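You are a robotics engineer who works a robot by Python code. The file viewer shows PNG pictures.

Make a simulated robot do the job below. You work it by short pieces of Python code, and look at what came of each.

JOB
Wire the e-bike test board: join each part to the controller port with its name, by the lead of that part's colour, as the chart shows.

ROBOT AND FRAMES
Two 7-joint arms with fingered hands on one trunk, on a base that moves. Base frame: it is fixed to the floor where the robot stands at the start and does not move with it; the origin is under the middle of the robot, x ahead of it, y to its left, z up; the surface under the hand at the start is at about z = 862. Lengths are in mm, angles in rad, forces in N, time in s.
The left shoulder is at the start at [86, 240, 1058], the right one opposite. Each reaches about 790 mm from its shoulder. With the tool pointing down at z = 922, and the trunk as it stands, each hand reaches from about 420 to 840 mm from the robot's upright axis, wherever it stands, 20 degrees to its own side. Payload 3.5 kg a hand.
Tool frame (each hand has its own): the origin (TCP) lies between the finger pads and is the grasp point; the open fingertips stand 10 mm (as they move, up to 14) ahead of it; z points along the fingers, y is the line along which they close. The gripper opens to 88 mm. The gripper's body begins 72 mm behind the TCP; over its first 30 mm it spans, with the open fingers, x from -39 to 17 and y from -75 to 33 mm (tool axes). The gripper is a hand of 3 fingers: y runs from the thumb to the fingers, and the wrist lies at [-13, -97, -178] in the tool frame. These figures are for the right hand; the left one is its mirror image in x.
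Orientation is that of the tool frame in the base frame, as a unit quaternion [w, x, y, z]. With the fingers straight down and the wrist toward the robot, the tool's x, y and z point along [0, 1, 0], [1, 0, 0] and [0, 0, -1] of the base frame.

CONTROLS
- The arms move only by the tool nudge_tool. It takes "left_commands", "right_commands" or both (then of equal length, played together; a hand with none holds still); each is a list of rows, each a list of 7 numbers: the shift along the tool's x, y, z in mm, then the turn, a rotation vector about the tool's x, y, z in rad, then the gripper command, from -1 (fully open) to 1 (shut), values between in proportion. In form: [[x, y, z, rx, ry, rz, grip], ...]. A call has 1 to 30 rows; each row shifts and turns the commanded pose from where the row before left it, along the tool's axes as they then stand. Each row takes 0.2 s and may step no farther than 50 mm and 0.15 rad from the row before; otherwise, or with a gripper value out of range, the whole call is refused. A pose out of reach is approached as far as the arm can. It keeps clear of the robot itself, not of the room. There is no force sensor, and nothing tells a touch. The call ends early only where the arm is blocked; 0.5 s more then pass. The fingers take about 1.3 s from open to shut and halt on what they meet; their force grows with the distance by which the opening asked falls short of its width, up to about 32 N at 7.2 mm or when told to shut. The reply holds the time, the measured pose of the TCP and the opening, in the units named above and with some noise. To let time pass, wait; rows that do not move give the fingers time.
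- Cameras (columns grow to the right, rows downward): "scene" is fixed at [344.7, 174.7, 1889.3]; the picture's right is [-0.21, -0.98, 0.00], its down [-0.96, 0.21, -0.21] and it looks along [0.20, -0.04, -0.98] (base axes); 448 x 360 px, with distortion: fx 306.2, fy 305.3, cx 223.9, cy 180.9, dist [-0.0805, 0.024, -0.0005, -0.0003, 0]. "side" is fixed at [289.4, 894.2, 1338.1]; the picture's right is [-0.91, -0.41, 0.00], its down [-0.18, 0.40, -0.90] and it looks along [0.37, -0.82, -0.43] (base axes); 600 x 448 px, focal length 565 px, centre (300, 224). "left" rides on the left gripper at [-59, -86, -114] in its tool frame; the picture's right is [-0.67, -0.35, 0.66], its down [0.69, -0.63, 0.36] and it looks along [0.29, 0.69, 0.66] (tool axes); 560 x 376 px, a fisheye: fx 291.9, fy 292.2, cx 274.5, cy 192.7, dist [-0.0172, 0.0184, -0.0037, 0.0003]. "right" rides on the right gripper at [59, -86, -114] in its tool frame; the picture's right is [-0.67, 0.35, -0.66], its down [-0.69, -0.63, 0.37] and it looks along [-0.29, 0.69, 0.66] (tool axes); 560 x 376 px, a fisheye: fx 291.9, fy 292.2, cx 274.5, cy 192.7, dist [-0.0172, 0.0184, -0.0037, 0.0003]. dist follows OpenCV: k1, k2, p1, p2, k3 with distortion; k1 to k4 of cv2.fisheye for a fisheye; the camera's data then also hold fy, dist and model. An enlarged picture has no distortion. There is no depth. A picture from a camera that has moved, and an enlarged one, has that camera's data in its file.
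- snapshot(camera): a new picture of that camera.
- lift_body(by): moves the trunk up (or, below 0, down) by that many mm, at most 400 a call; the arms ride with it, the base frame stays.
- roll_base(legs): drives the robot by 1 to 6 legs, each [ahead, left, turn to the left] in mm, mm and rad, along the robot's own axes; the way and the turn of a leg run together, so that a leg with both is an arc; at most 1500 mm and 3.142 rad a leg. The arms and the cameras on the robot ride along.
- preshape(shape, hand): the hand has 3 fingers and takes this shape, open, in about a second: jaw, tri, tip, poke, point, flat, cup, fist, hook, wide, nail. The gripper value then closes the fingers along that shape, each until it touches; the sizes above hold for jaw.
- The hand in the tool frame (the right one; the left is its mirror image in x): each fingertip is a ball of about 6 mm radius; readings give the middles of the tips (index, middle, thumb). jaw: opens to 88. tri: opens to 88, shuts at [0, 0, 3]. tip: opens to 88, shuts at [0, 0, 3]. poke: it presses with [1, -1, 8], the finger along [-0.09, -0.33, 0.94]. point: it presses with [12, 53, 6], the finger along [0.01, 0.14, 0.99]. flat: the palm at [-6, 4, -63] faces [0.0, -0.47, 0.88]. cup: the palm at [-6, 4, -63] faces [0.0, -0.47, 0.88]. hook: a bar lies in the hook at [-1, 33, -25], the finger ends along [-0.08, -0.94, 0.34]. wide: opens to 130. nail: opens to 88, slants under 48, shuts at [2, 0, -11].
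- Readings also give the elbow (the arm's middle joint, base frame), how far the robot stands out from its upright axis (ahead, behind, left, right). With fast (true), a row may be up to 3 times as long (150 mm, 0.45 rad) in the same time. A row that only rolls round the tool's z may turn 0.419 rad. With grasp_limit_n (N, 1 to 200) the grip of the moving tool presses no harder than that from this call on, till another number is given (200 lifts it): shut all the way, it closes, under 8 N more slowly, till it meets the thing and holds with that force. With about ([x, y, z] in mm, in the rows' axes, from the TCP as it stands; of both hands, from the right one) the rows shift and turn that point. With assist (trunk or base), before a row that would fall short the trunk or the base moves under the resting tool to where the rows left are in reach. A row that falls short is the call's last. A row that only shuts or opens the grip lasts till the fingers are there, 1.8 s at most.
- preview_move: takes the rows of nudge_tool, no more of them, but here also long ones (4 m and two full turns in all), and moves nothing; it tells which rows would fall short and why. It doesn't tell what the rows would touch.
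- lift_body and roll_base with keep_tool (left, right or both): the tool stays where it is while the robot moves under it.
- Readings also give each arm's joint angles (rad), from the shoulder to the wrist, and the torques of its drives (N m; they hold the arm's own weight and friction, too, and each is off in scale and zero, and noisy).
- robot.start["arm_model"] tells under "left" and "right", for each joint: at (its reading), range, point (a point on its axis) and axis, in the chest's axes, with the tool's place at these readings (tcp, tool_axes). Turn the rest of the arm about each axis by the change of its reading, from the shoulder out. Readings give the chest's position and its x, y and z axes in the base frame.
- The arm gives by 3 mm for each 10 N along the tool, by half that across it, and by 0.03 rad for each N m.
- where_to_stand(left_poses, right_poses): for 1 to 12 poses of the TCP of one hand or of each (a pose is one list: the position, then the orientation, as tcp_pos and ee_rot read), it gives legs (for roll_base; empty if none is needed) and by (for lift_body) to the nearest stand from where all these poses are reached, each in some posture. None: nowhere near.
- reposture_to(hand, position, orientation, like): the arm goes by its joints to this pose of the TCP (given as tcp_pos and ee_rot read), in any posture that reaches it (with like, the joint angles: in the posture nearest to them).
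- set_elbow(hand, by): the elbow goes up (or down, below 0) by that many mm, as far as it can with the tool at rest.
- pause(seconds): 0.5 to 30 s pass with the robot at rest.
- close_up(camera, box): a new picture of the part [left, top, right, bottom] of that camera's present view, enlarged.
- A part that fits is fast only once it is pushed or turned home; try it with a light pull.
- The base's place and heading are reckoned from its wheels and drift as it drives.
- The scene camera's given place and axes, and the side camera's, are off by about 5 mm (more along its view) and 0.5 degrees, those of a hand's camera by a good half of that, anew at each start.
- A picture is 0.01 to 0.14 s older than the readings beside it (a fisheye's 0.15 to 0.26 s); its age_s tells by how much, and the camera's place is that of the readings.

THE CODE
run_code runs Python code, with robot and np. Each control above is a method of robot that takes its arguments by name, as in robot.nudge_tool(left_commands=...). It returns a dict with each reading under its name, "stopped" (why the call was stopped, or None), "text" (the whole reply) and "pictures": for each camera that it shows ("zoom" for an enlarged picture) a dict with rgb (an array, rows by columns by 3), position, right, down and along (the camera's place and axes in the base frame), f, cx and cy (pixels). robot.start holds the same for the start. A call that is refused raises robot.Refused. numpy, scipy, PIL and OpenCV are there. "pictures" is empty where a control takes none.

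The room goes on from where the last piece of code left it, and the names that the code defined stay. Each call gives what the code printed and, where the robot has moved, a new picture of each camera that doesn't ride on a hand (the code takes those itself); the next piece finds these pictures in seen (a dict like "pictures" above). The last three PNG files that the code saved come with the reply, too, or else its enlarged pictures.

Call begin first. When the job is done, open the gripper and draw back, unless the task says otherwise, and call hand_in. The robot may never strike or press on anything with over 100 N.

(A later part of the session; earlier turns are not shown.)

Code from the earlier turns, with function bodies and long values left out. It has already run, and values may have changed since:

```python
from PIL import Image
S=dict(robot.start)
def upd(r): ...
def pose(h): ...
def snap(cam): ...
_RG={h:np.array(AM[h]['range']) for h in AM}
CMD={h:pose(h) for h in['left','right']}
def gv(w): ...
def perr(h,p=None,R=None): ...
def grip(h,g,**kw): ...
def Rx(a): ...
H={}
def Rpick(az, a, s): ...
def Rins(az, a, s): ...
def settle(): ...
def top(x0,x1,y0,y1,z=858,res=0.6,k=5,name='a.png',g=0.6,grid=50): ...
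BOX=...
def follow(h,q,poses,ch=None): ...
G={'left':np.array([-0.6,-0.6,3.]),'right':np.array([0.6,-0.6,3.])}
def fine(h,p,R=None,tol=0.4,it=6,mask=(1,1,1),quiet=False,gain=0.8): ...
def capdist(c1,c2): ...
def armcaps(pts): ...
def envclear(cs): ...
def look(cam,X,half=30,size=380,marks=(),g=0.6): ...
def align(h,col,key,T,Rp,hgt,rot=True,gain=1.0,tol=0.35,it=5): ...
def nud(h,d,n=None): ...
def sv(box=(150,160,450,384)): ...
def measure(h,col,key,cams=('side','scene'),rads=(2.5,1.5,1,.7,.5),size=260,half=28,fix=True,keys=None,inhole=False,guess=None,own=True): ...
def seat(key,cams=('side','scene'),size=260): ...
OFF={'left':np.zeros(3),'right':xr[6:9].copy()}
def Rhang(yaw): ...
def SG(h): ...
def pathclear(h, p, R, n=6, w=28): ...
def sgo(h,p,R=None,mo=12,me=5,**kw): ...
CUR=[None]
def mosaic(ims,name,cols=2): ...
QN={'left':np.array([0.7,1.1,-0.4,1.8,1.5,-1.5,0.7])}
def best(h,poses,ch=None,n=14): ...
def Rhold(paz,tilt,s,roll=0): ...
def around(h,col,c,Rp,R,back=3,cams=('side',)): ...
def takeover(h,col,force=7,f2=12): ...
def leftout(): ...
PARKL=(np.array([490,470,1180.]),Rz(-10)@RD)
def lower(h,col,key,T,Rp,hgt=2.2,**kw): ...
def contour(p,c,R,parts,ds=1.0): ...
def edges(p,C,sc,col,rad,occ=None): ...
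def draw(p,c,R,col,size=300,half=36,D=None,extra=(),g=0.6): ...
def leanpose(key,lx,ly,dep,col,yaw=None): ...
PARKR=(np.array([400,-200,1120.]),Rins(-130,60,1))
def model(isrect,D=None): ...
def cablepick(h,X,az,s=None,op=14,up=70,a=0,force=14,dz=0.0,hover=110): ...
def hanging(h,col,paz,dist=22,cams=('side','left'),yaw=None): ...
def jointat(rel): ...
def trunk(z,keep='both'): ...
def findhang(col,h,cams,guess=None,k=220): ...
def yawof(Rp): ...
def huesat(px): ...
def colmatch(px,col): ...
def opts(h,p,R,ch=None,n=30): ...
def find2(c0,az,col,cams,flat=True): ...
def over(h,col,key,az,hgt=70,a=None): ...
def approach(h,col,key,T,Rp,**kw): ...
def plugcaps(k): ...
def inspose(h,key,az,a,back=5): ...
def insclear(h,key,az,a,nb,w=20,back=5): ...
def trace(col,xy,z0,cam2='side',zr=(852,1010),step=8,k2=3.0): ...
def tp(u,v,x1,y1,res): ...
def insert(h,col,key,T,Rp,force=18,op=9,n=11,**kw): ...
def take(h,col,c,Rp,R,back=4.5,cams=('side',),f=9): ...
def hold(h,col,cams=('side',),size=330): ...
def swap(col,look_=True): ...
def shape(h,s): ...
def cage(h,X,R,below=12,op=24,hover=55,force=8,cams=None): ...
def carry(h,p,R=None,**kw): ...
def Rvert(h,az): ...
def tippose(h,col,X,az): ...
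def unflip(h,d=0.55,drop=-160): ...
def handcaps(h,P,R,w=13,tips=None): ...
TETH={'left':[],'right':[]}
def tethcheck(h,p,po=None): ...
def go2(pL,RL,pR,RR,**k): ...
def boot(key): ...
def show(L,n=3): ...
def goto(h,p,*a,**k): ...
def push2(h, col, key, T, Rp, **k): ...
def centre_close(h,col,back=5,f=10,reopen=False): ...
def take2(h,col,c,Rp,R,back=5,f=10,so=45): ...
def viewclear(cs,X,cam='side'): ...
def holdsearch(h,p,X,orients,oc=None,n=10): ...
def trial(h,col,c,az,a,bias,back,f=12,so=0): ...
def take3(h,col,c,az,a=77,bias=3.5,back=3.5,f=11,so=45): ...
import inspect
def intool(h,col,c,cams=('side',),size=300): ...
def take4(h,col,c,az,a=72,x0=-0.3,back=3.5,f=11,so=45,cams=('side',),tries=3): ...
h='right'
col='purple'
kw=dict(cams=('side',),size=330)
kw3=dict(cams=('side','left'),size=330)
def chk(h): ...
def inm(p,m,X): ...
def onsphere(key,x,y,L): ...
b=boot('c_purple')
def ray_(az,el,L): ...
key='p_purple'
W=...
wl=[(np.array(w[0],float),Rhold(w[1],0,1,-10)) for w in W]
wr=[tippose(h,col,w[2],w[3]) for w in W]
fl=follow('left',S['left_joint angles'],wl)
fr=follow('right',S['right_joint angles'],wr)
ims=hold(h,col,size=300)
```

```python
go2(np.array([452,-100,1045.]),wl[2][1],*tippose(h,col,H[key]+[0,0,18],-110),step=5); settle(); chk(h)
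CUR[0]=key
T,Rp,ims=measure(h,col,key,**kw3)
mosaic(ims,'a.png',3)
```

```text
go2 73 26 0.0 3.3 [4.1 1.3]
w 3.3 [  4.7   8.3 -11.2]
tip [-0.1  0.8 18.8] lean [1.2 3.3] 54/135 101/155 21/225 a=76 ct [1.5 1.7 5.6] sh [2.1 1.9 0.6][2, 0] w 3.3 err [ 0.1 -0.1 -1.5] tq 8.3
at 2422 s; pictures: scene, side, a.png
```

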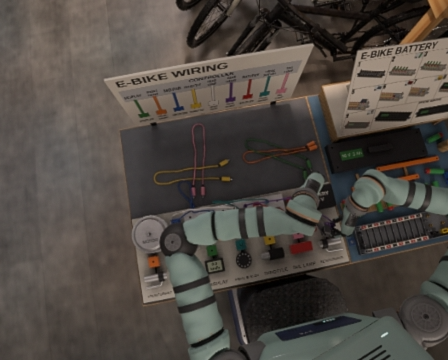

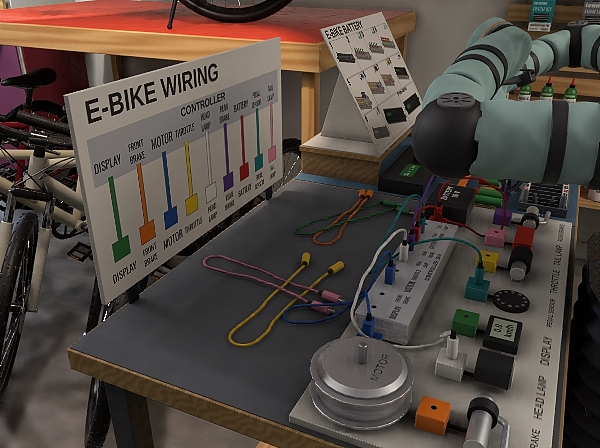

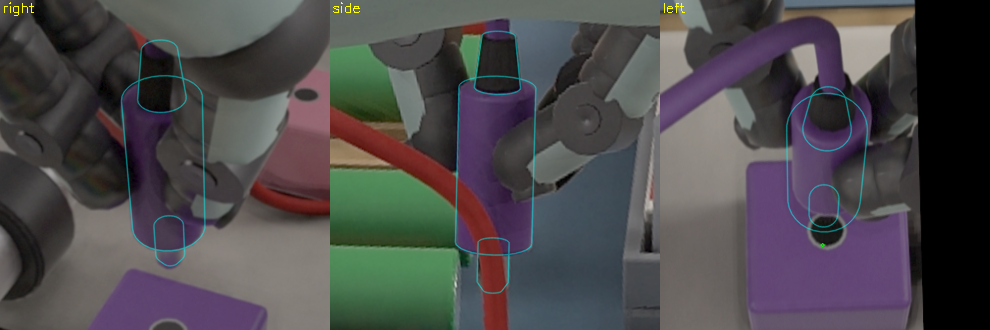

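```python
T,Rp,i1=measure(h,col,key,**kw)
align(h,col,key,T,Rp,6); T,Rp,i2=measure(h,col,key,**kw); chk(h)
T,Rp=lower(h,col,key,T,Rp,**kw); T,Rp,i3=measure(h,col,key,**kw); chk(h)
mosaic(i2+i3+[look('left',H[key]+[0,0,10],25,330)],'a.png',5)
```

```text
tip [-0.2  0.8 18.8] lean [1.  3.4] 54/134 102/155 a=76 ct [1.5 1.7 5.6] sh [2.1 1.9 0.6][2] w 3.3 err [ 0.1 -0.1 -1.5] tq 8.3
tip [0.  1.4 5.7] lean [0.5 2.2] 41/134 94/153 a=78 ct [-0.3  0.   6.4] sh [0.1 1.2 1. ][1] w 4.9 err [ 0.3  0.  -1.4] tq 8.5
w 4.9 [  4.7   8.3 -10.9]
tip [ 0.2 -2.4  1.7] lean [ 1.4 -1. ] 48/136 81/151 a=75 ct [ 1.2 -0.4  5.6] sh [0.3 0.8 0.5][0] w 5.1 err [ 0.1  0.7 -1.7] tq 8.7
tip [-0.7  3.4  2.9] lean [-0.3  4.2] 43/133 106/156 a=79 ct [-1.3 -0.2  5.6] sh [0.5 0.5 0. ][0] w 4.5 err [-0.9  0.6 -1.3] tq 8.5
tip [ 0.4 -2.3  1.3] lean [-0.2  0.6] 46/134 94/153 a=76 ct [ 0.6 -0.8  5.2] sh [ 0.3  0.4 -0. ][0] w 4.5 err [-0.1  1.  -2. ] tq 8.5
tip [ 0.6 -4.   1.3] lean [ 0. -1.] 46/135 86/151 a=74 ct [ 1.1 -1.3  4.7] sh [ 0.1  0.  -0.3][0] w 4.5 err [-0.1  1.  -2. ] tq 8.5
w 4.5 [  4.7   8.3 -10.9]
at 2430 s; pictures: scene, side, a.png
```

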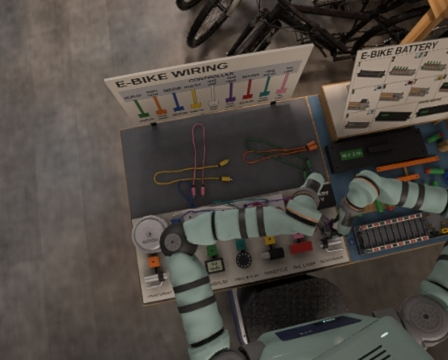

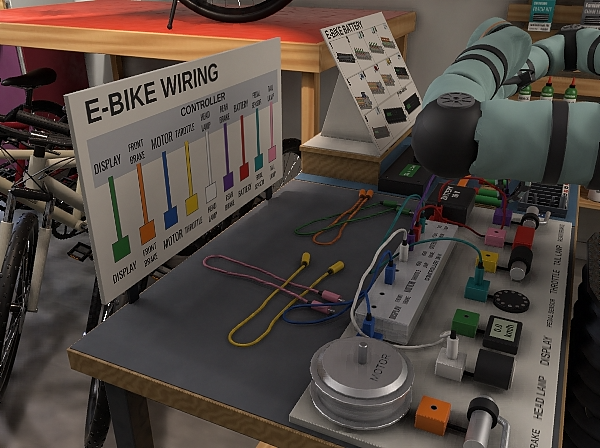

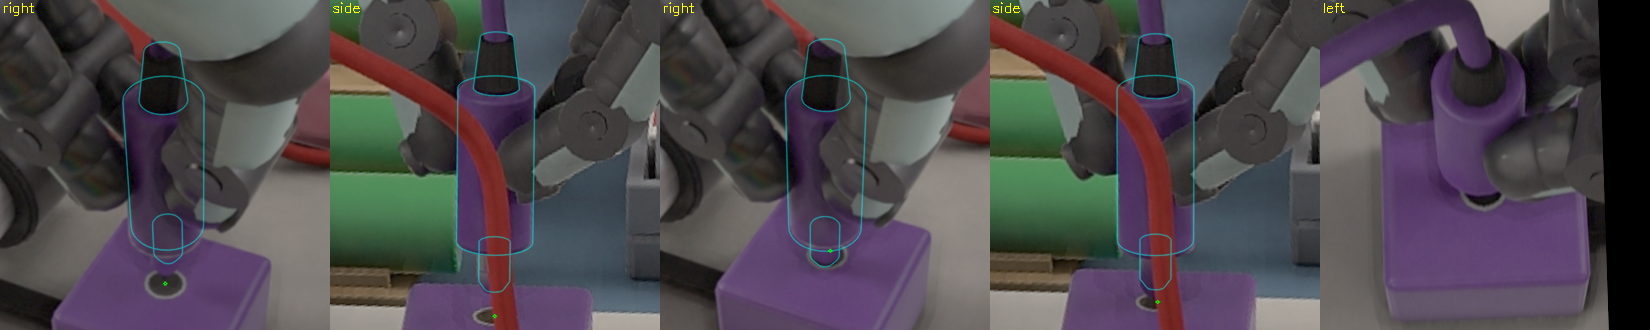

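```python
X=H[key]+[0,0,3]
mosaic([look('right',X,14,450),look('side',X,14,450,marks=[H[key]]),look('left',X,22,450),look('scene',X+[0,0,10],30,450,marks=[H[key]])],'a.png',4)
print(snap('left')['position'],snap('right')['position'],pose('right')[0],perr('right'))
```

```text
[ 338.4  -76.  1144.8] [ 380.9 -280.8 1007.6] [ 328.8 -169.5  913.8] (array([-0.06,  1.04, -2.01]), array([ 0.  , -0.01,  0.  ]))
at 2430 s; pictures: a.png
```

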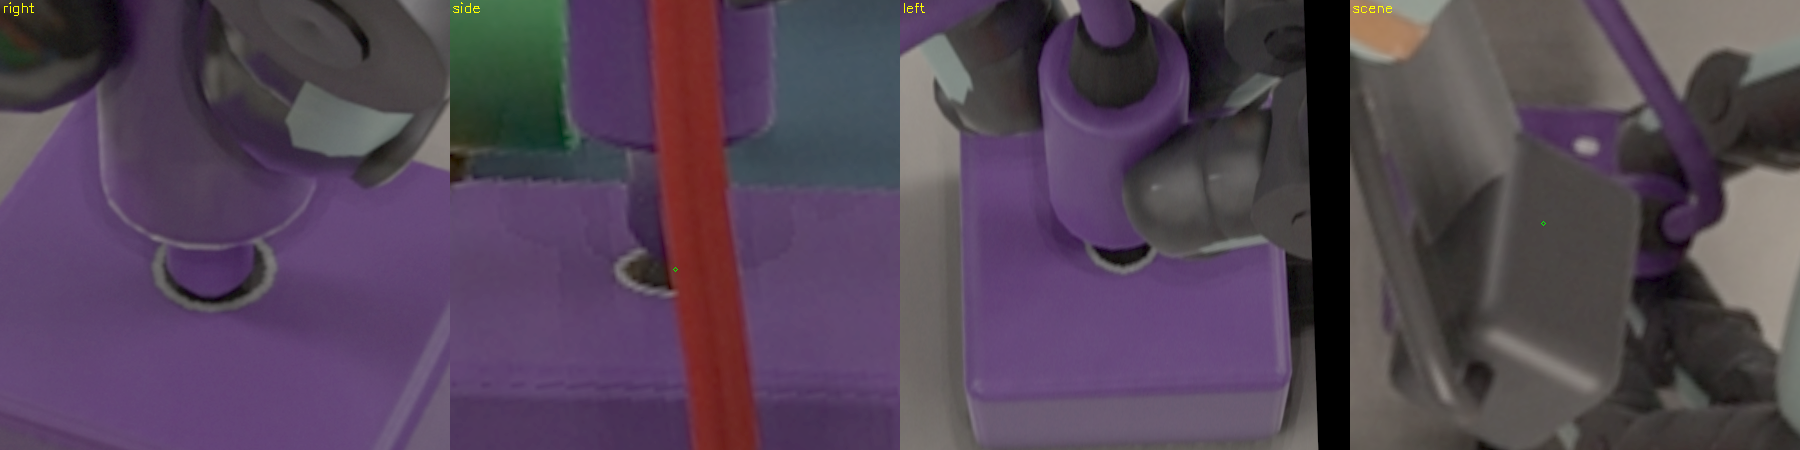

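```python
def zz(): return [look('right',X,14,400),look('side',X,14,400,marks=[H[key]])]
nud(h,[-0.4,1.7,0.3]); i1=zz(); print(pose(h)[0],perr(h)[0])
nud(h,[0,0,-2.5]); i2=zz(); print(pose(h)[0],perr(h)[0]); chk(h)
mosaic(i1+i2,'a.png',4)
```

```text
[ 329.1 -168.6  914.9] [ 0.64  0.24 -1.21]
[ 328.3 -168.9  912.9] [-0.16 -0.06 -0.71]
w 5.6 [  4.7   6.7 -10.9]
at 2432 s; pictures: scene, side, a.png
```

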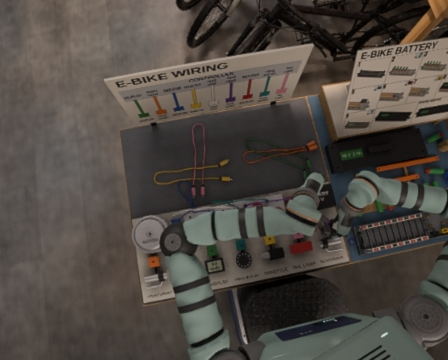

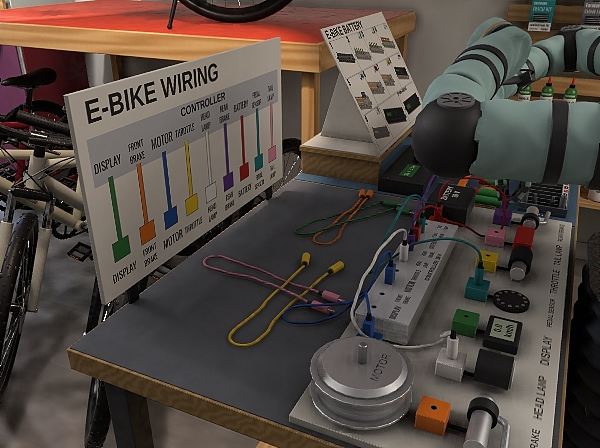

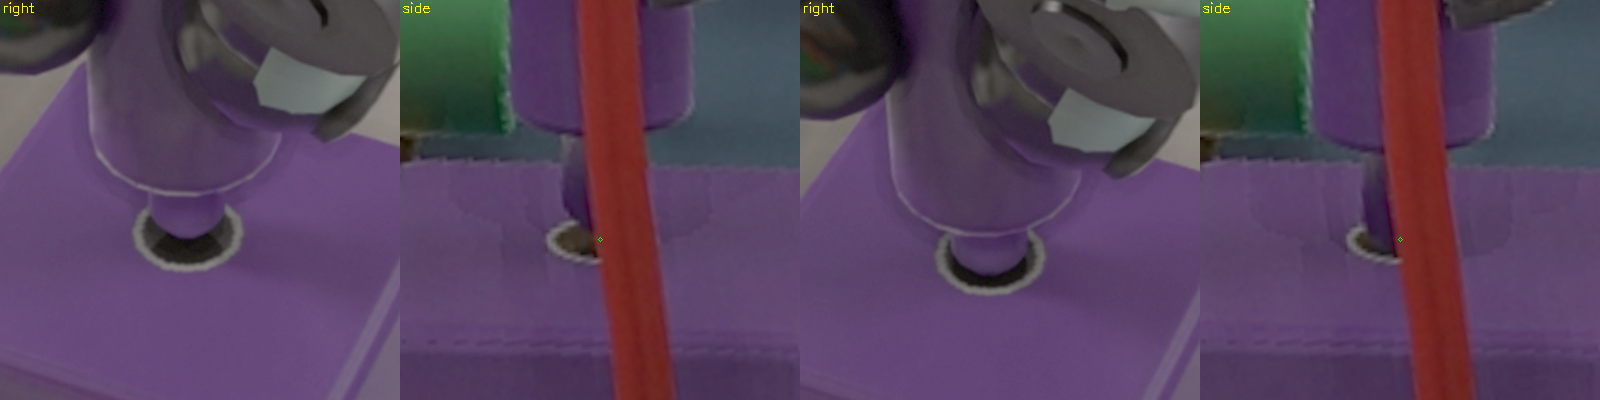

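```python
nud(h,[0,0.2,-1.5])
T,Rp,i1=measure(h,col,key,inhole=True,guess=(H[key]+[0,0,20.3],Rhang(0)),fix=False,**kw)
P,R=pose(h); pc=pathclear(h,P-32*R[:,2]+[0,0,48],R); print(pc)
TETH['right']=[]
ok,T,Rp,ims=insert(h,col,key,T,Rp,force=12,**kw)
mosaic(i1+ims,'a.png',4)
```

```text
tip [-0.  -0.  -0.6] lean [-0.3  3.6] 37/131 89/155 a=79 ct [ 0.8 -0.6  6.5] sh [0.2 0.7 0.4][] w 5.6 err [ 0.2 -0.3  0.6] tq 8.1
(67.6, 18.3)
tip [-0.1 -0.2 -0.6] lean [ 0.8 -2.7] 39/137 82/150 a=73 ct [-1.3  0.5  2.9] sh [ 0.5  0.3 -0.2][] w 4.4 err [ 0.   1.  -1.5] tq 8.0
tip [-0.2 -0.4 -1.3] lean [ 1.1 -1.7] 44/136 81/152 a=74 ct [-1.9  0.2  4.6] sh [-0.5  0.5  0.6][] w 5.0 err [ 0.1 -0.8 -0.3] tq 7.6
tip [-0.  -0.1 -2.6] lean [ 0.4 -1.8] 30/135 74/153 a=74 ct [-1.  -0.4  4.9] sh [0.  0.8 0.7][] w 5.0 err [-0.6  0.3  1.1] tq 7.2
tip [ 0.  -0.1 -3.3] lean [ 0.1 -2.2] 33/136 70/152 a=73 ct [-0.4  1.   4.2] sh [0.8 1.1 0.7][] w 5.2 err [0.2 0.5 2.2] tq 6.5
tip [ 0.1 -0.1 -4. ] lean [ 1.1 -2. ] 32/137 59/152 a=74 ct [-0.9  1.6  2.8] sh [1.1 1.3 0.7][] w 5.7 err [0.  0.1 2.3] tq 6.1
tip [ 0.1 -0.1 -8. ] lean [-0.4 -1.1] 30/136 55/152 a=74 ct [-2.2  1.9  3.2] sh [1.4 0.9 0.1][] w 5.7 err [-0.2 -1.1  1.2] tq 6.5
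tip [ 0.2 -0.1 -8.7] lean [ 0.3 -0.7] 32/136 52/153 a=75 ct [-2.   1.1  2. ] sh [ 0.5  0.4 -0.1][] w 4.7 err [-0.   0.3  1.9] tq 6.0
depth 8.7 of 8.5
pull test: tip [ 0.1  0.2 -8.9] lean [-0.3  1.3] 28/133 47/151 a=76 ct [-0.6 -0.1  4.2] sh [0.3 0.5 0.2][] w 5.1 err [-0.5  1.4 -0.9] tq 8.3
ok True ['c_white', 'c_blue', 'p_blue', 'p_white', 'c_red', 'p_red', 'c_teal', 'p_teal', 'c_purple', 'p_purple']
at 2452 s; pictures: scene, side, a.png
```

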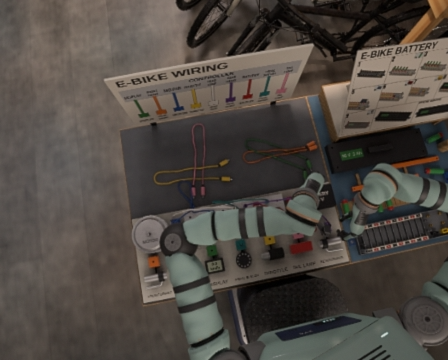

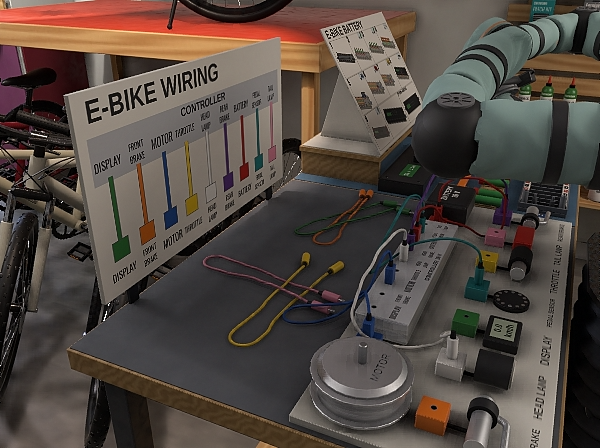

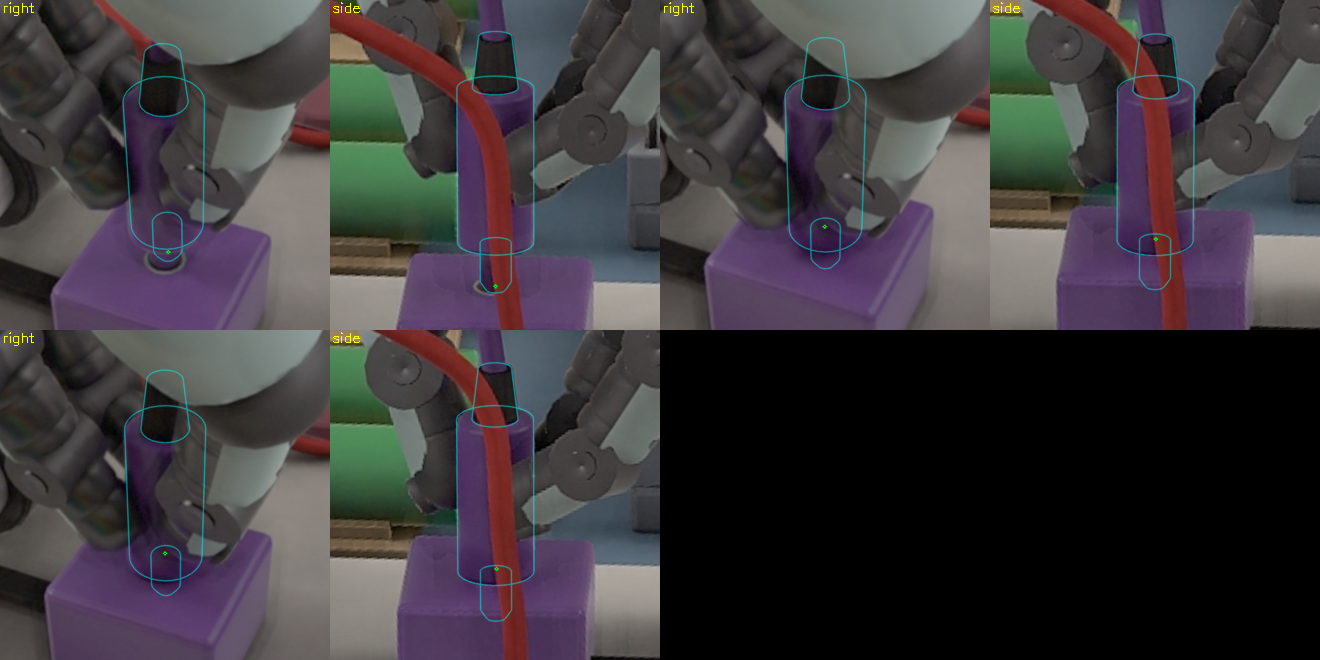

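```python
CUR[0]=None; TETH['right']=[]; TETH['left']=[(b,222),(boot('p_purple'),192)]
print(sgo('right',CMD['right'][0]+[10,-50,70],step=12))
Rl=Rhold(60,0,1,-10); p=np.array([490,-92,960.]); print(follow('left',S['left_joint angles'],[(p,Rl)])[0][:3],np.linalg.norm(p-b),np.linalg.norm(p-boot('p_purple')))
print(sgo('left',p,Rl,step=6)); settle(); i1=look('left',p,90,450)
grip('left',gv(40)); upd(robot.pause(seconds=1)); i2=look('left',p,90,450)
TETH['left']=[]
goto('left',p+[0,0,45],step=6,quiet=True); settle(); i3=look('left',p,90,450)
mosaic([i1,i2,i3],'a.png',3)
```

```text
(79.1, 54.9)
(np.float64(0.6012743084712959), np.float64(4.2822426923597897e-13), array([ 1.43,  0.48, -1.18,  1.83,  1.08, -1.52,  1.6 ])) 178.46866829991288 180.99508469184042
(105.6, 59.3)
at 2463 s; pictures: scene, side, a.png
```

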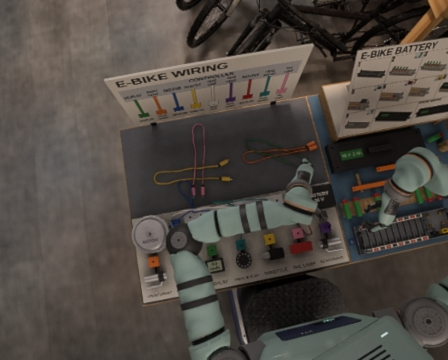

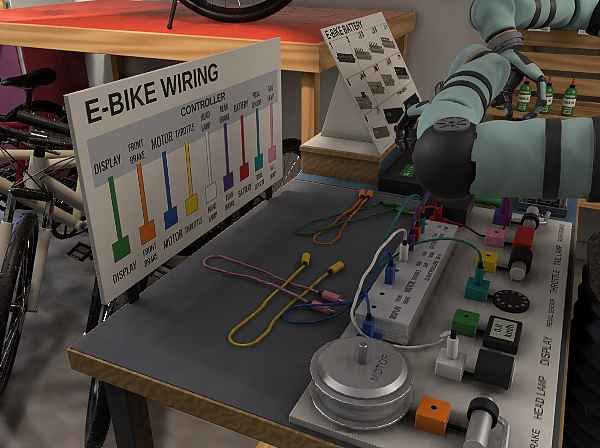

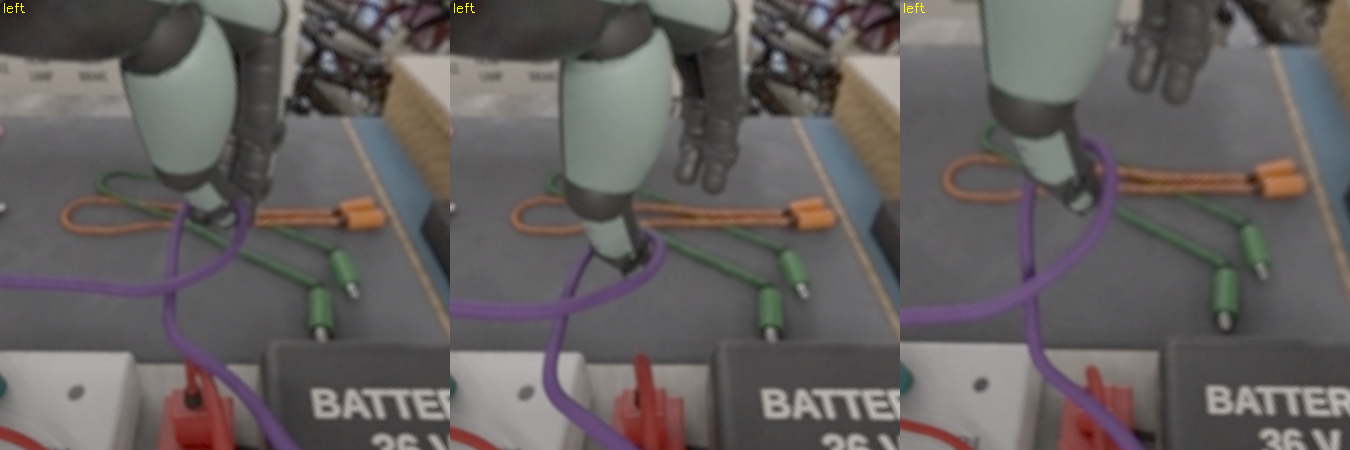

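```python
grip('left',-1); upd(robot.pause(seconds=1)); P,R=CMD['left']; i1=look('left',P-R[:,1]*30-[0,0,20],90,450)
R2=R@Rx(-20) if (R@Rx(-20))[2,1]<R[2,1] else R@Rx(20); print(R2.round(2), follow('left',S['left_joint angles'],[(P,R2)])[0][:3])
mosaic([i1,look('right',P,120,450)],'a.png',3)
```

```text
[[ 0.5   0.85 -0.15]
 [ 0.87 -0.49  0.09]
 [ 0.   -0.17 -0.98]] (np.float64(0.8135672977400512), np.float64(3.426751891610084e-13), array([ 1.64,  0.41, -1.12,  1.53,  1.68, -1.71,  1.44]))
at 2470 s; pictures: scene, side, a.png
```

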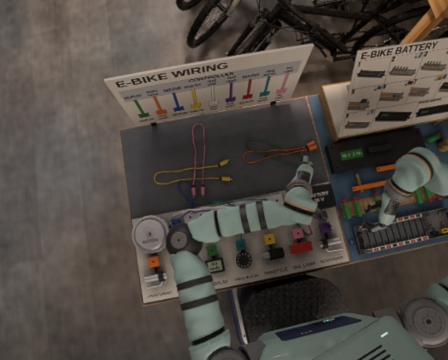

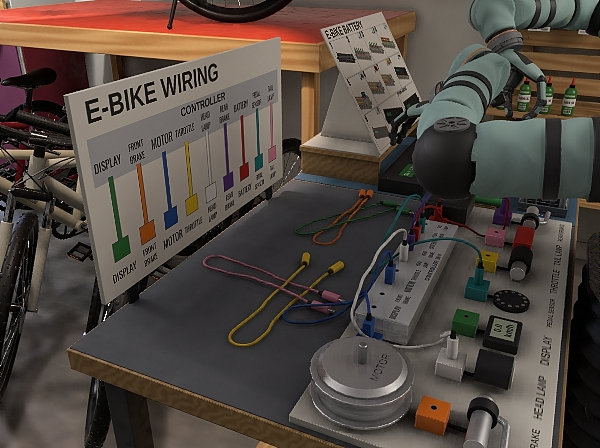

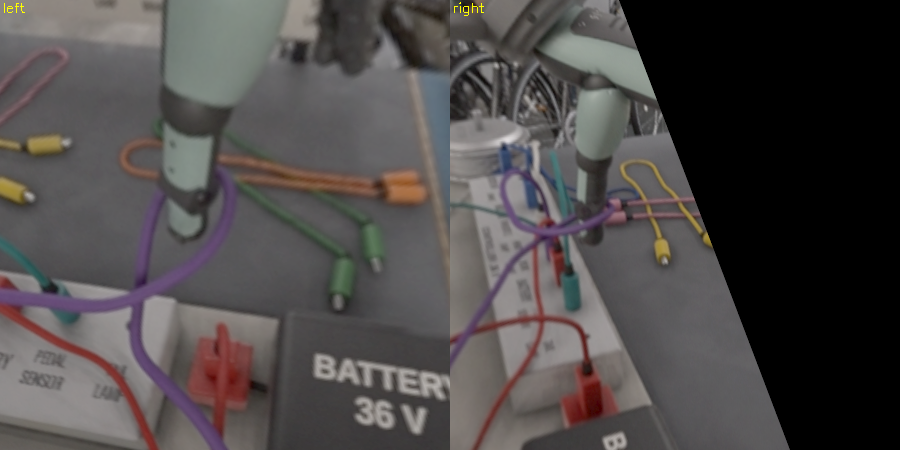

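```python
R3=R@Rx(30) if (R@Rx(30))[2,1]<R[2,1] else R@Rx(-30)
th=P+R@np.array([0,-50,0]); P2=th-R3@np.array([0,-50,0]); print(th,P2)
print(sgo('left',P2,R3,step=6,astep=0.08)); settle(); i1=look('left',th,90,450); j1=look('right',th,90,450)
print(sgo('left',P2-R3[:,2]*35+[-12,-8,0],R3,step=5)); settle()
mosaic([i1,j1,look('left',th,90,450),look('right',th,90,450)],'a.png',4)
```

```text
[447.36 -67.38 996.32] [488.05 -90.87 979.22]
(104.7, 65.5)
(80.3, 70.6)
at 2478 s; pictures: scene, side, a.png
```

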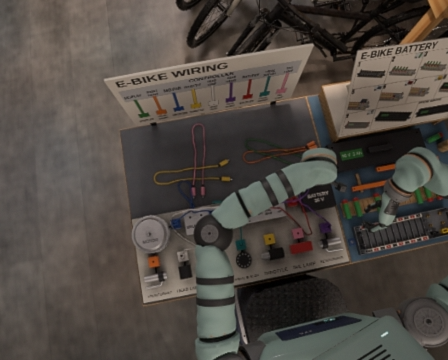

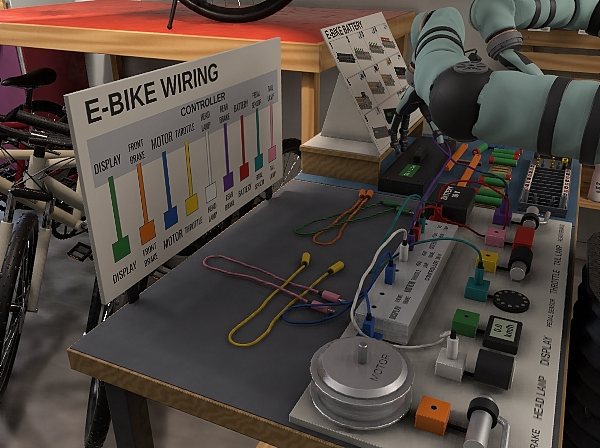

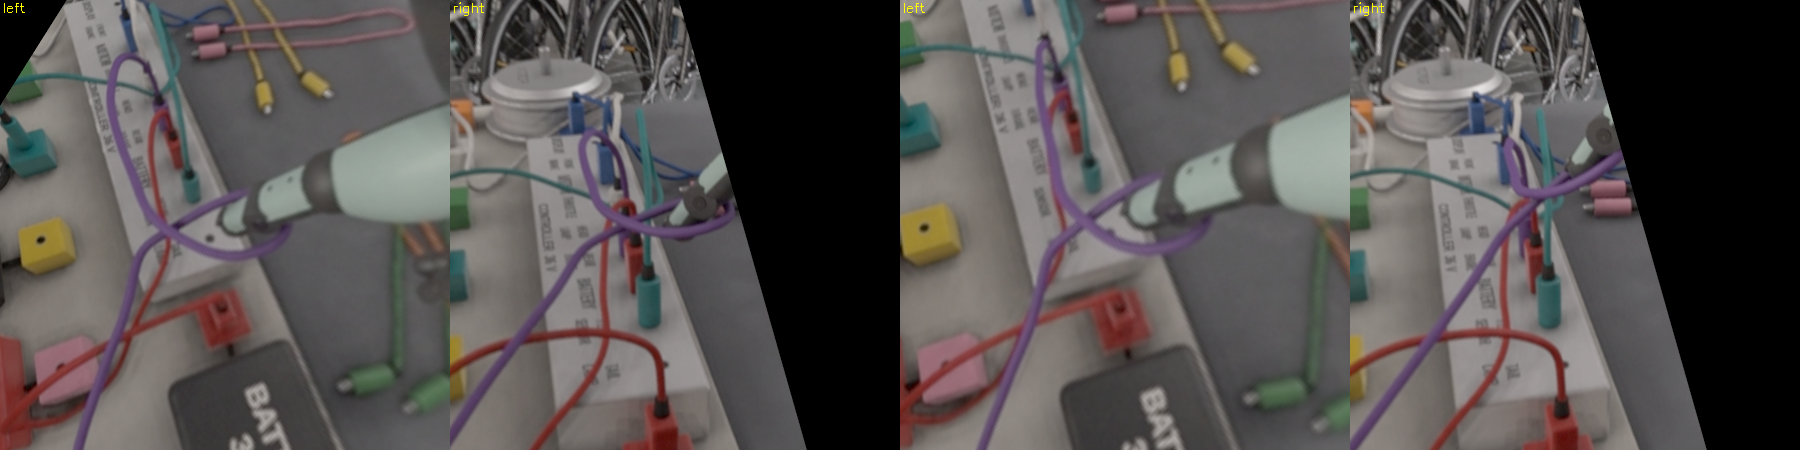

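```python
P,R=pose('left'); th=P+R@np.array([0,-48,-10]); print(th,np.linalg.norm(th-b),np.linalg.norm(th-boot('p_purple')))
i0=look('side',th,40,450)
goto('left',CMD['left'][0]+[-5,-5,-15],step=5,quiet=True); settle(); P,R=pose('left'); th=P+R@np.array([0,-48,-10])
mosaic([i0,look('side',th,40,450),look('left',th,35,450),look('scene',th,60,450)],'a.png',4)
seat('p_purple',cams=('side','right'));seat('c_purple',cams=('side','left'));
```

```text
[ 453.75  -83.28 1039.42] 195.25439517752255 190.55638834708952
p_purple shoulder-hole [-0.05  0.02 -0.08] lean [-0.1 -1.1] ['48/152', '59/132']
c_purple shoulder-hole [-0.05 -0.09  1.37] lean [1.  2.4] ['84/142', '0/221']
at 2483 s; pictures: scene, side, a.png
```

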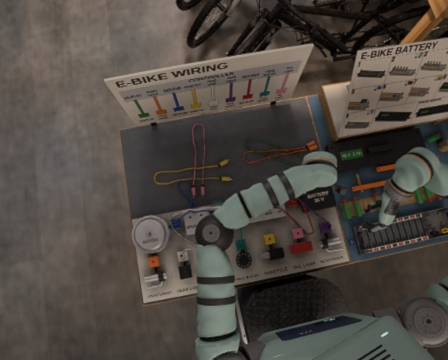

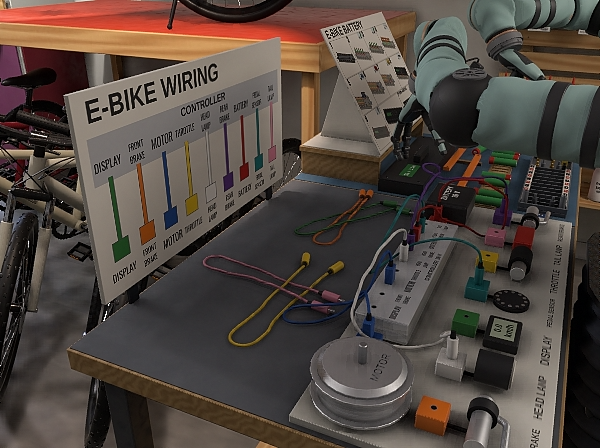

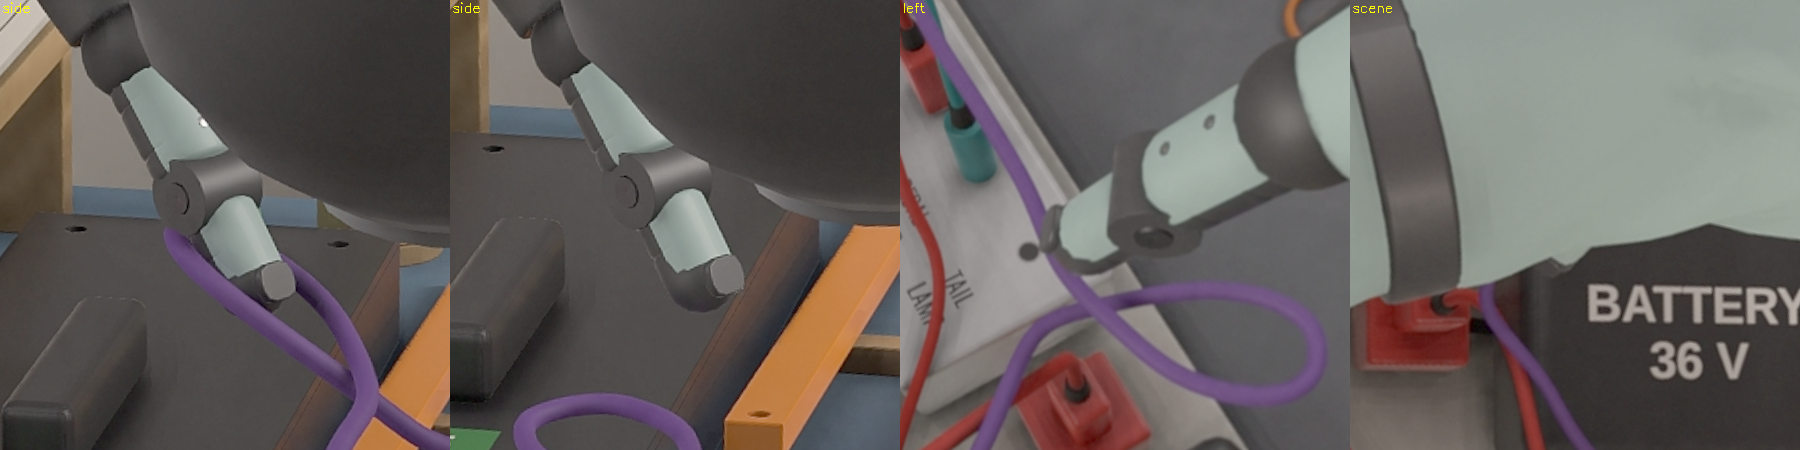

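```python
goto('left',CMD['left'][0]+[10,0,70],step=10,quiet=True); print(PARKL,PARKR)
print(sgo('left',[520,200,1180],Rhold(50,0,1,-10),step=25))
print(sgo('left',[430,430,1230],Rhold(50,0,1,-10),step=25)); settle()
raw=top(260,800,-260,440,z=870,res=0.55,k=4)
Image.fromarray(sv()).save('b.png')
```

```text
(array([ 490.,  470., 1180.]), array([[ 0.17,  0.98,  0.  ],
       [ 0.98, -0.17,  0.  ],
       [ 0.  ,  0.  , -1.  ]])) (array([ 400., -200., 1120.]), array([[-0.56, -0.77,  0.32],
       [-0.66,  0.64,  0.38],
       [-0.5 , -0.  , -0.87]]))
(134.1, 151.1)
(361.6, 223.1)
at 2505 s; pictures: scene, side, a.png, b.png
```

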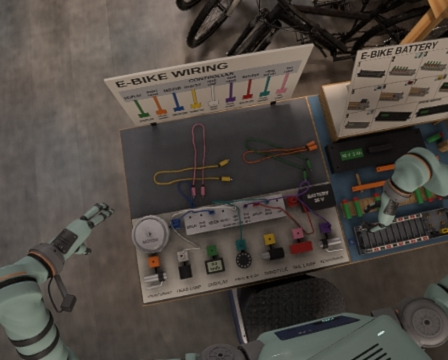

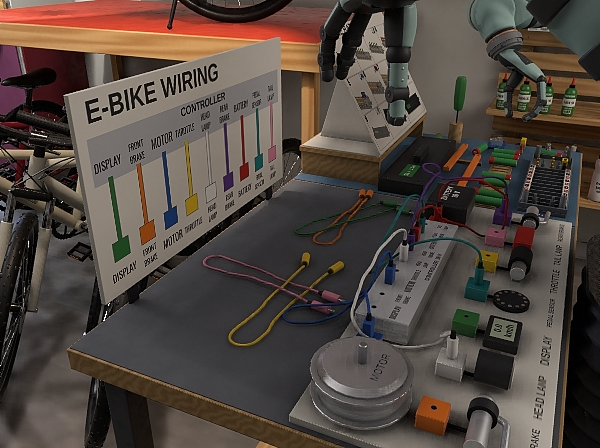

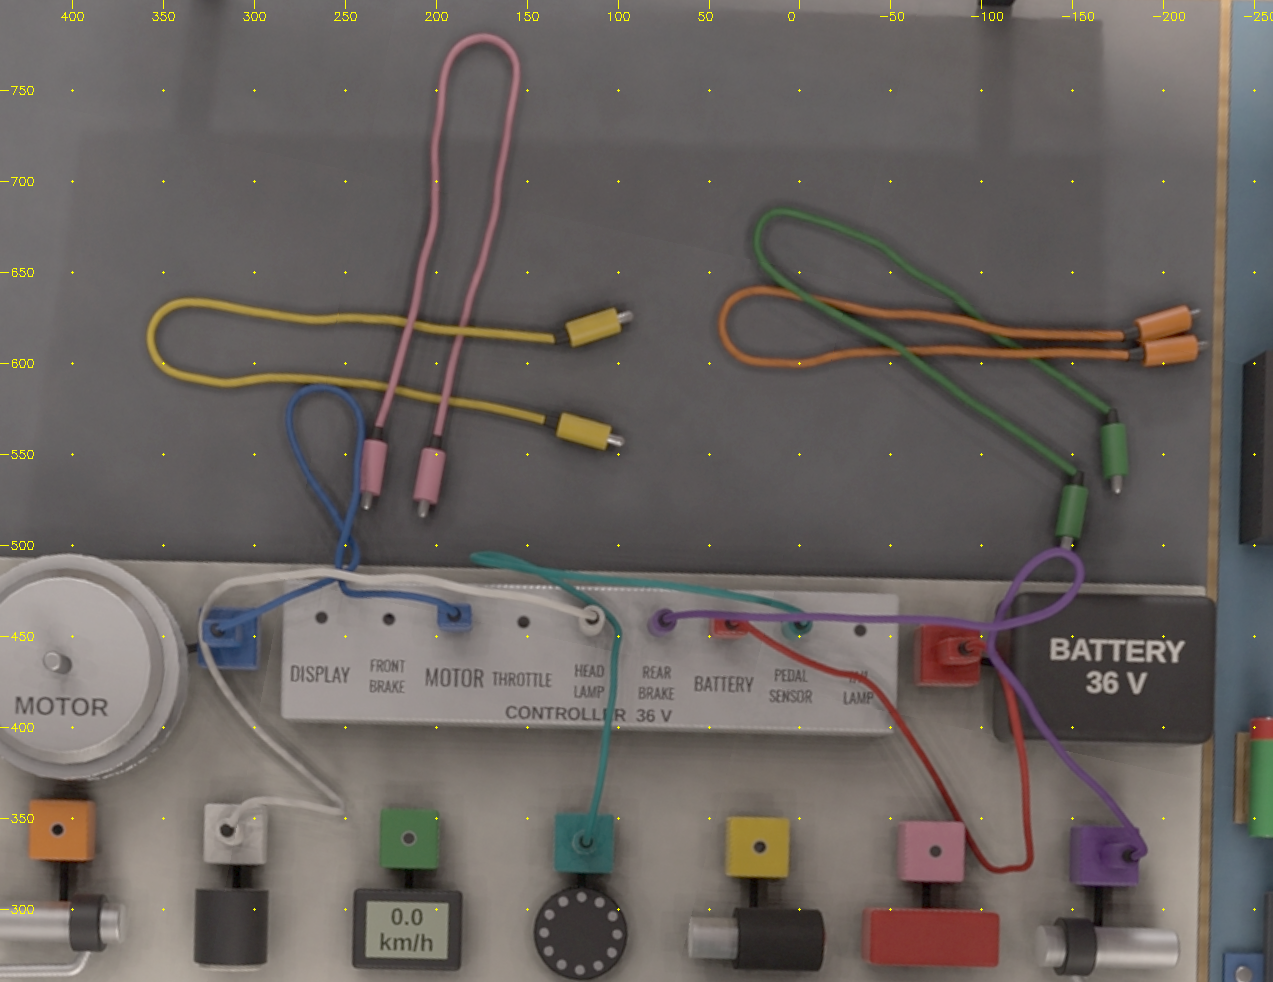

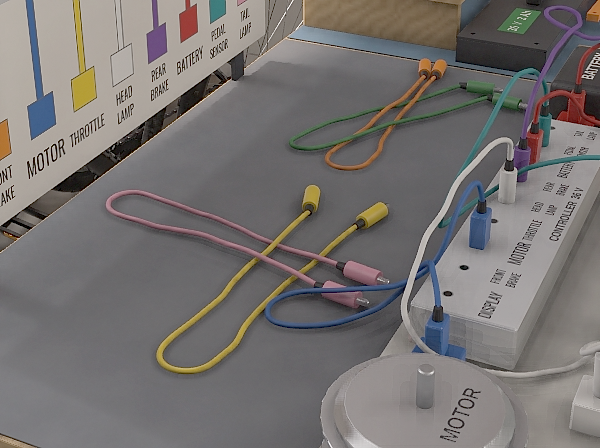

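```python
h='left';key='c_purple';col='purple'
c=H[key]+[0,0,15.1]
for az in(65,75,85):
    R=Rins(az,73,SG(h)); tg=c+[0,0,3.5]-R@G[h]; f=follow(h,S['left_joint angles'],[(np.array([470,200,1100.]),R),(tg-R[:,2]*110,R),(tg,R)]); cl=handcaps(h,tg,R,30)+armcaps(f[-1][3])
    print(az,[(round(o[0],2),round(o[1],1)) for o in f],f[-1][2].round(2),f[-1][3][3].round(0),'view',round(viewclear(cl,c)),'env',round(envclear(cl[6:])))
```

```text
65 [(np.float64(0.0), np.float64(972.2)), (np.float64(0.0), np.float64(1091.8)), (np.float64(0.0), np.float64(313.5))] [ 1.6   0.59 -1.45  1.22  2.86 -2.32 -1.86] [ 371.  287. 1147.] view 10 env 7
75 [(np.float64(0.0), np.float64(967.3)), (np.float64(0.0), np.float64(1063.4)), (np.float64(0.0), np.float64(257.7))] [ 1.52  0.63 -1.34  1.26  2.86 -2.26 -1.73] [ 366.  305. 1131.] view 13 env 7
85 [(np.float64(0.0), np.float64(963.4)), (np.float64(0.0), np.float64(983.4)), (np.float64(0.0), np.float64(137.0))] [ 1.45  0.67 -1.23  1.31  2.86 -2.17 -1.61] [ 359.  323. 1116.] view 17 env 7
at 2505 s; pictures: none, as the robot has not moved
```

```python
print(S['left_joint angles'],QN,_RG['left'].round(2))
for az in(55,65,75,85):
    R=Rins(az,73,SG(h)); tg=c+[0,0,3.5]-R@G[h]; m,Q=best(h,[(np.array([470,200,1100.]),R),(tg,R)]); print(az,m.round(2),Q.round(2))
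print(R.round(2))
```

```text
[0.595, 1.679, 0.271, 1.524, 2.66, -1.848, 0.197] {'left': array([ 0.7,  1.1, -0.4,  1.8,  1.5, -1.5,  0.7]), 'right': array([ 0.7,  1.1, -0.4,  1.8, -1.5,  1.5, -0.7])} [[-1.15  2.97]
 [-0.4   2.57]
 [-2.57  2.57]
 [ 0.03  2.51]
 [-2.86  2.86]
 [-2.86  2.86]
 [-3.    3.  ]]
55 [-1. -1.] [[-0.62  2.57  0.27  1.44  2.86 -2.28  3.  ]
 [ 2.17 -0.4  -1.17  0.03  2.86 -2.86  3.  ]]
65 [-1. -1.] [[ 2.41  0.01  2.57  1.21 -1.47 -2.65  3.  ]
 [ 1.58  0.59 -1.41  1.22  2.86 -2.36 -1.82]]
75 [-1. -1.] [[ 2.97 -0.4  -0.55  0.03  2.86 -2.86  2.95]
 [ 2.11 -0.4  -1.06  0.03  2.86 -2.86  3.  ]]
85 [-1.    0.01] [[ 2.95  0.08 -2.57  0.92  2.86 -2.69 -1.74]
 [ 1.36  0.63 -1.07  1.31  2.86 -2.32 -1.46]]
[[-0.08 -1.   -0.03]
 [-0.95  0.09 -0.29]
 [ 0.29 -0.   -0.96]]
at 2505 s; pictures: none, as the robot has not moved
```

```python
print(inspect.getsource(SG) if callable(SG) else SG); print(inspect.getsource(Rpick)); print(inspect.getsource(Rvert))
for s in(1,-1):
  for az in(0,35,65,90,120):
    R=Rins(az,73,s); tg=c+[0,0,3.5]-R@G[h]; m,Q=best(h,[(tg,R)]); print(s,az,m.round(2),Q.round(2),R[:,1].round(2))
```

```text
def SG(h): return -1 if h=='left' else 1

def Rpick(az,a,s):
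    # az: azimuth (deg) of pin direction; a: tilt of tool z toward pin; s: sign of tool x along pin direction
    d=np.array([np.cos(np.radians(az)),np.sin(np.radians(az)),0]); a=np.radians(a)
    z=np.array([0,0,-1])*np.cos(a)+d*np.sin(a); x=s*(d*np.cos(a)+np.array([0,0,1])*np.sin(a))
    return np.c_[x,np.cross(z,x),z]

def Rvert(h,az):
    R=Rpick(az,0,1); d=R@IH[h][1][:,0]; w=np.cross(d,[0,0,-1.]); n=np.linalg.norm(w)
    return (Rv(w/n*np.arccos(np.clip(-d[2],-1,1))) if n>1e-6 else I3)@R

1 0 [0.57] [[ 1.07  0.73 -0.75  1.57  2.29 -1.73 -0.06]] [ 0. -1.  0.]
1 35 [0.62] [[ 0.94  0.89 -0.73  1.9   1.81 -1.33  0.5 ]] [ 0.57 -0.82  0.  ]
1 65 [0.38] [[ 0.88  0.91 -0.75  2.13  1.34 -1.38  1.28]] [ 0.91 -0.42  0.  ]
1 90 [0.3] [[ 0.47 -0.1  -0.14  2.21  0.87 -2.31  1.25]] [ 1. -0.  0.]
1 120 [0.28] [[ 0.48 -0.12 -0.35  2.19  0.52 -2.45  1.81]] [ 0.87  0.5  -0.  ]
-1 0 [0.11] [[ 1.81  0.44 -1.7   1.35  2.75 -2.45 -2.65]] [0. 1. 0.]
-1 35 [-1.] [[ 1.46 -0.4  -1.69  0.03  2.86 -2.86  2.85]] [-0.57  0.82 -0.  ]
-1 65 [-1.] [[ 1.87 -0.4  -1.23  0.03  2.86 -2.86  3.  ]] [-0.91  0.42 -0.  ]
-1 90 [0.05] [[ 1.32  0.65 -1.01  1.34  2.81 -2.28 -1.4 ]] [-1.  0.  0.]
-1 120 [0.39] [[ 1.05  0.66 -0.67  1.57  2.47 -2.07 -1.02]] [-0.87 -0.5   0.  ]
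at 2505 s; pictures: none, as the robot has not moved
```

```python
R=Rins(72,80,1); tg=c+[0,0,3.5]-R@G[h]-OFF[h]
f=follow(h,S['left_joint angles'],[(np.array([470,200,1130.]),R),(tg-R[:,2]*110,R),(tg,R)]); cl=handcaps(h,tg,R,30)+armcaps(f[-1][3])
print([(round(o[0],2),round(o[1],1)) for o in f],f[-1][2].round(2),f[-1][3][3].round(0),'view',round(viewclear(cl,c)),'env',round(envclear(cl[6:])))
assert min(o[0] for o in f)>0.15
grip(h,gv(40)); print(sgo(h,[470,200,1130],R,step=25)); print(sgo(h,tg-R[:,2]*110,R,step=15)); settle()
i0=look(h,c+[0,0,50],70,400)
goto(h,tg-R[:,2]*40,R,step=7,quiet=True); settle(); i1=look(h,c+[0,0,20],60,400); j1=look('side',c+[0,0,30],70,400)
mosaic([i0,i1,j1],'a.png',4); print(S['left_joint angles'],S['left_elbow'])
```

```text
[(np.float64(0.3), np.float64(0.0)), (np.float64(0.31), np.float64(0.0)), (np.float64(0.3), np.float64(0.0))] [ 1.03  0.93 -0.93  2.19  1.24 -1.51  1.58] [ 287.  424. 1055.] view 17 env 7
(361.1, 170.0)
(284.8, 68.6)
[1.093, 0.977, -0.859, 2.211, 1.381, -1.571, 1.595] [292.5, 432.3, 1079.4]
at 2518 s; pictures: scene, side, a.png
```

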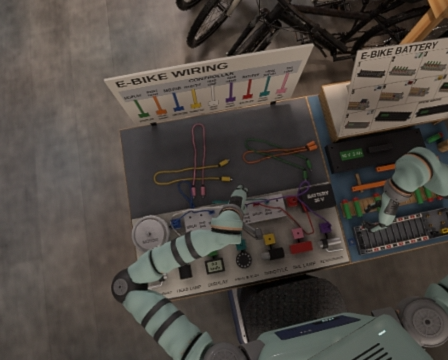

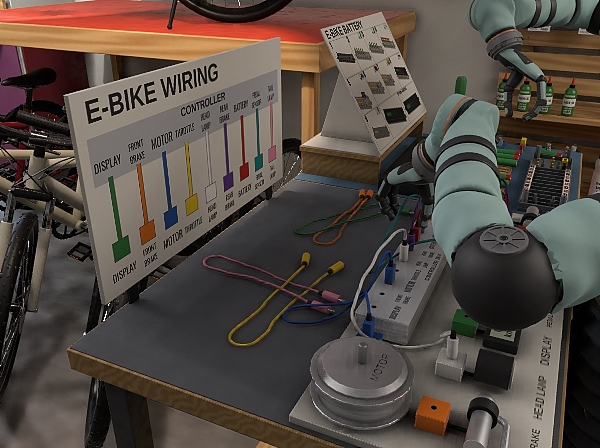

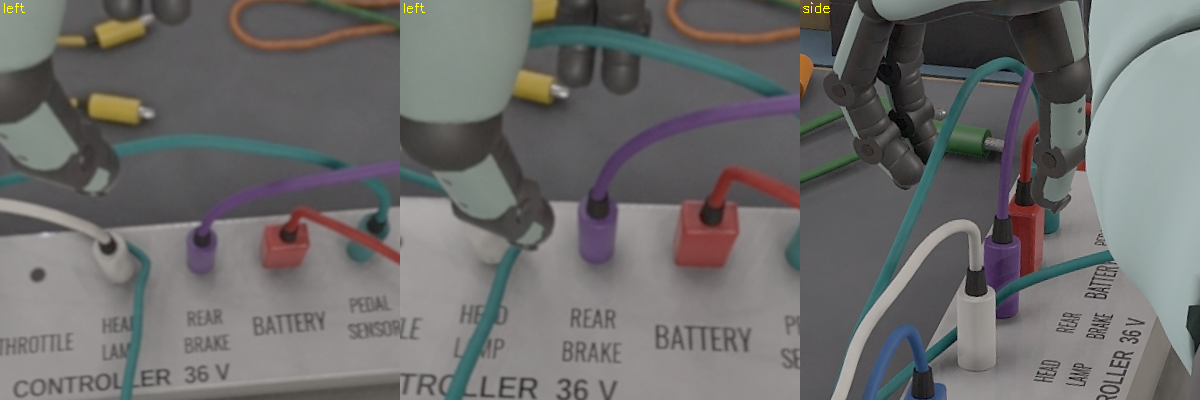

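```python
grip(h,gv(30)); goto(h,tg,R,step=5,quiet=True,contact=True); fine(h,tg,tol=0.7,it=3,quiet=True); settle()
c2,Rp,ct,q,ims=intool(h,col,c,size=380)
mosaic(ims,'a.png',4); print(S['left_fingertips'],perr(h),G[h])
```

```text
hang [452.3  80.9 913.1] lean [1.2 1. ] yaw 180.0 ['65/143', '47/115'] [array([-0.4, -1.1, -0.4])]
 in tool [-0.3  0.1  5.7] at tips [-0.9  0.1  3. ]
[[-7.4, 20.6, 3.3], [6.5, 20.7, 2.8], [0.3, -22.4, 2.5]] (array([4.42, 0.84, 0.75]), array([-0.01,  0.  ,  0.  ])) [0.4 0.8 3. ]
at 2523 s; pictures: scene, side, a.png
```

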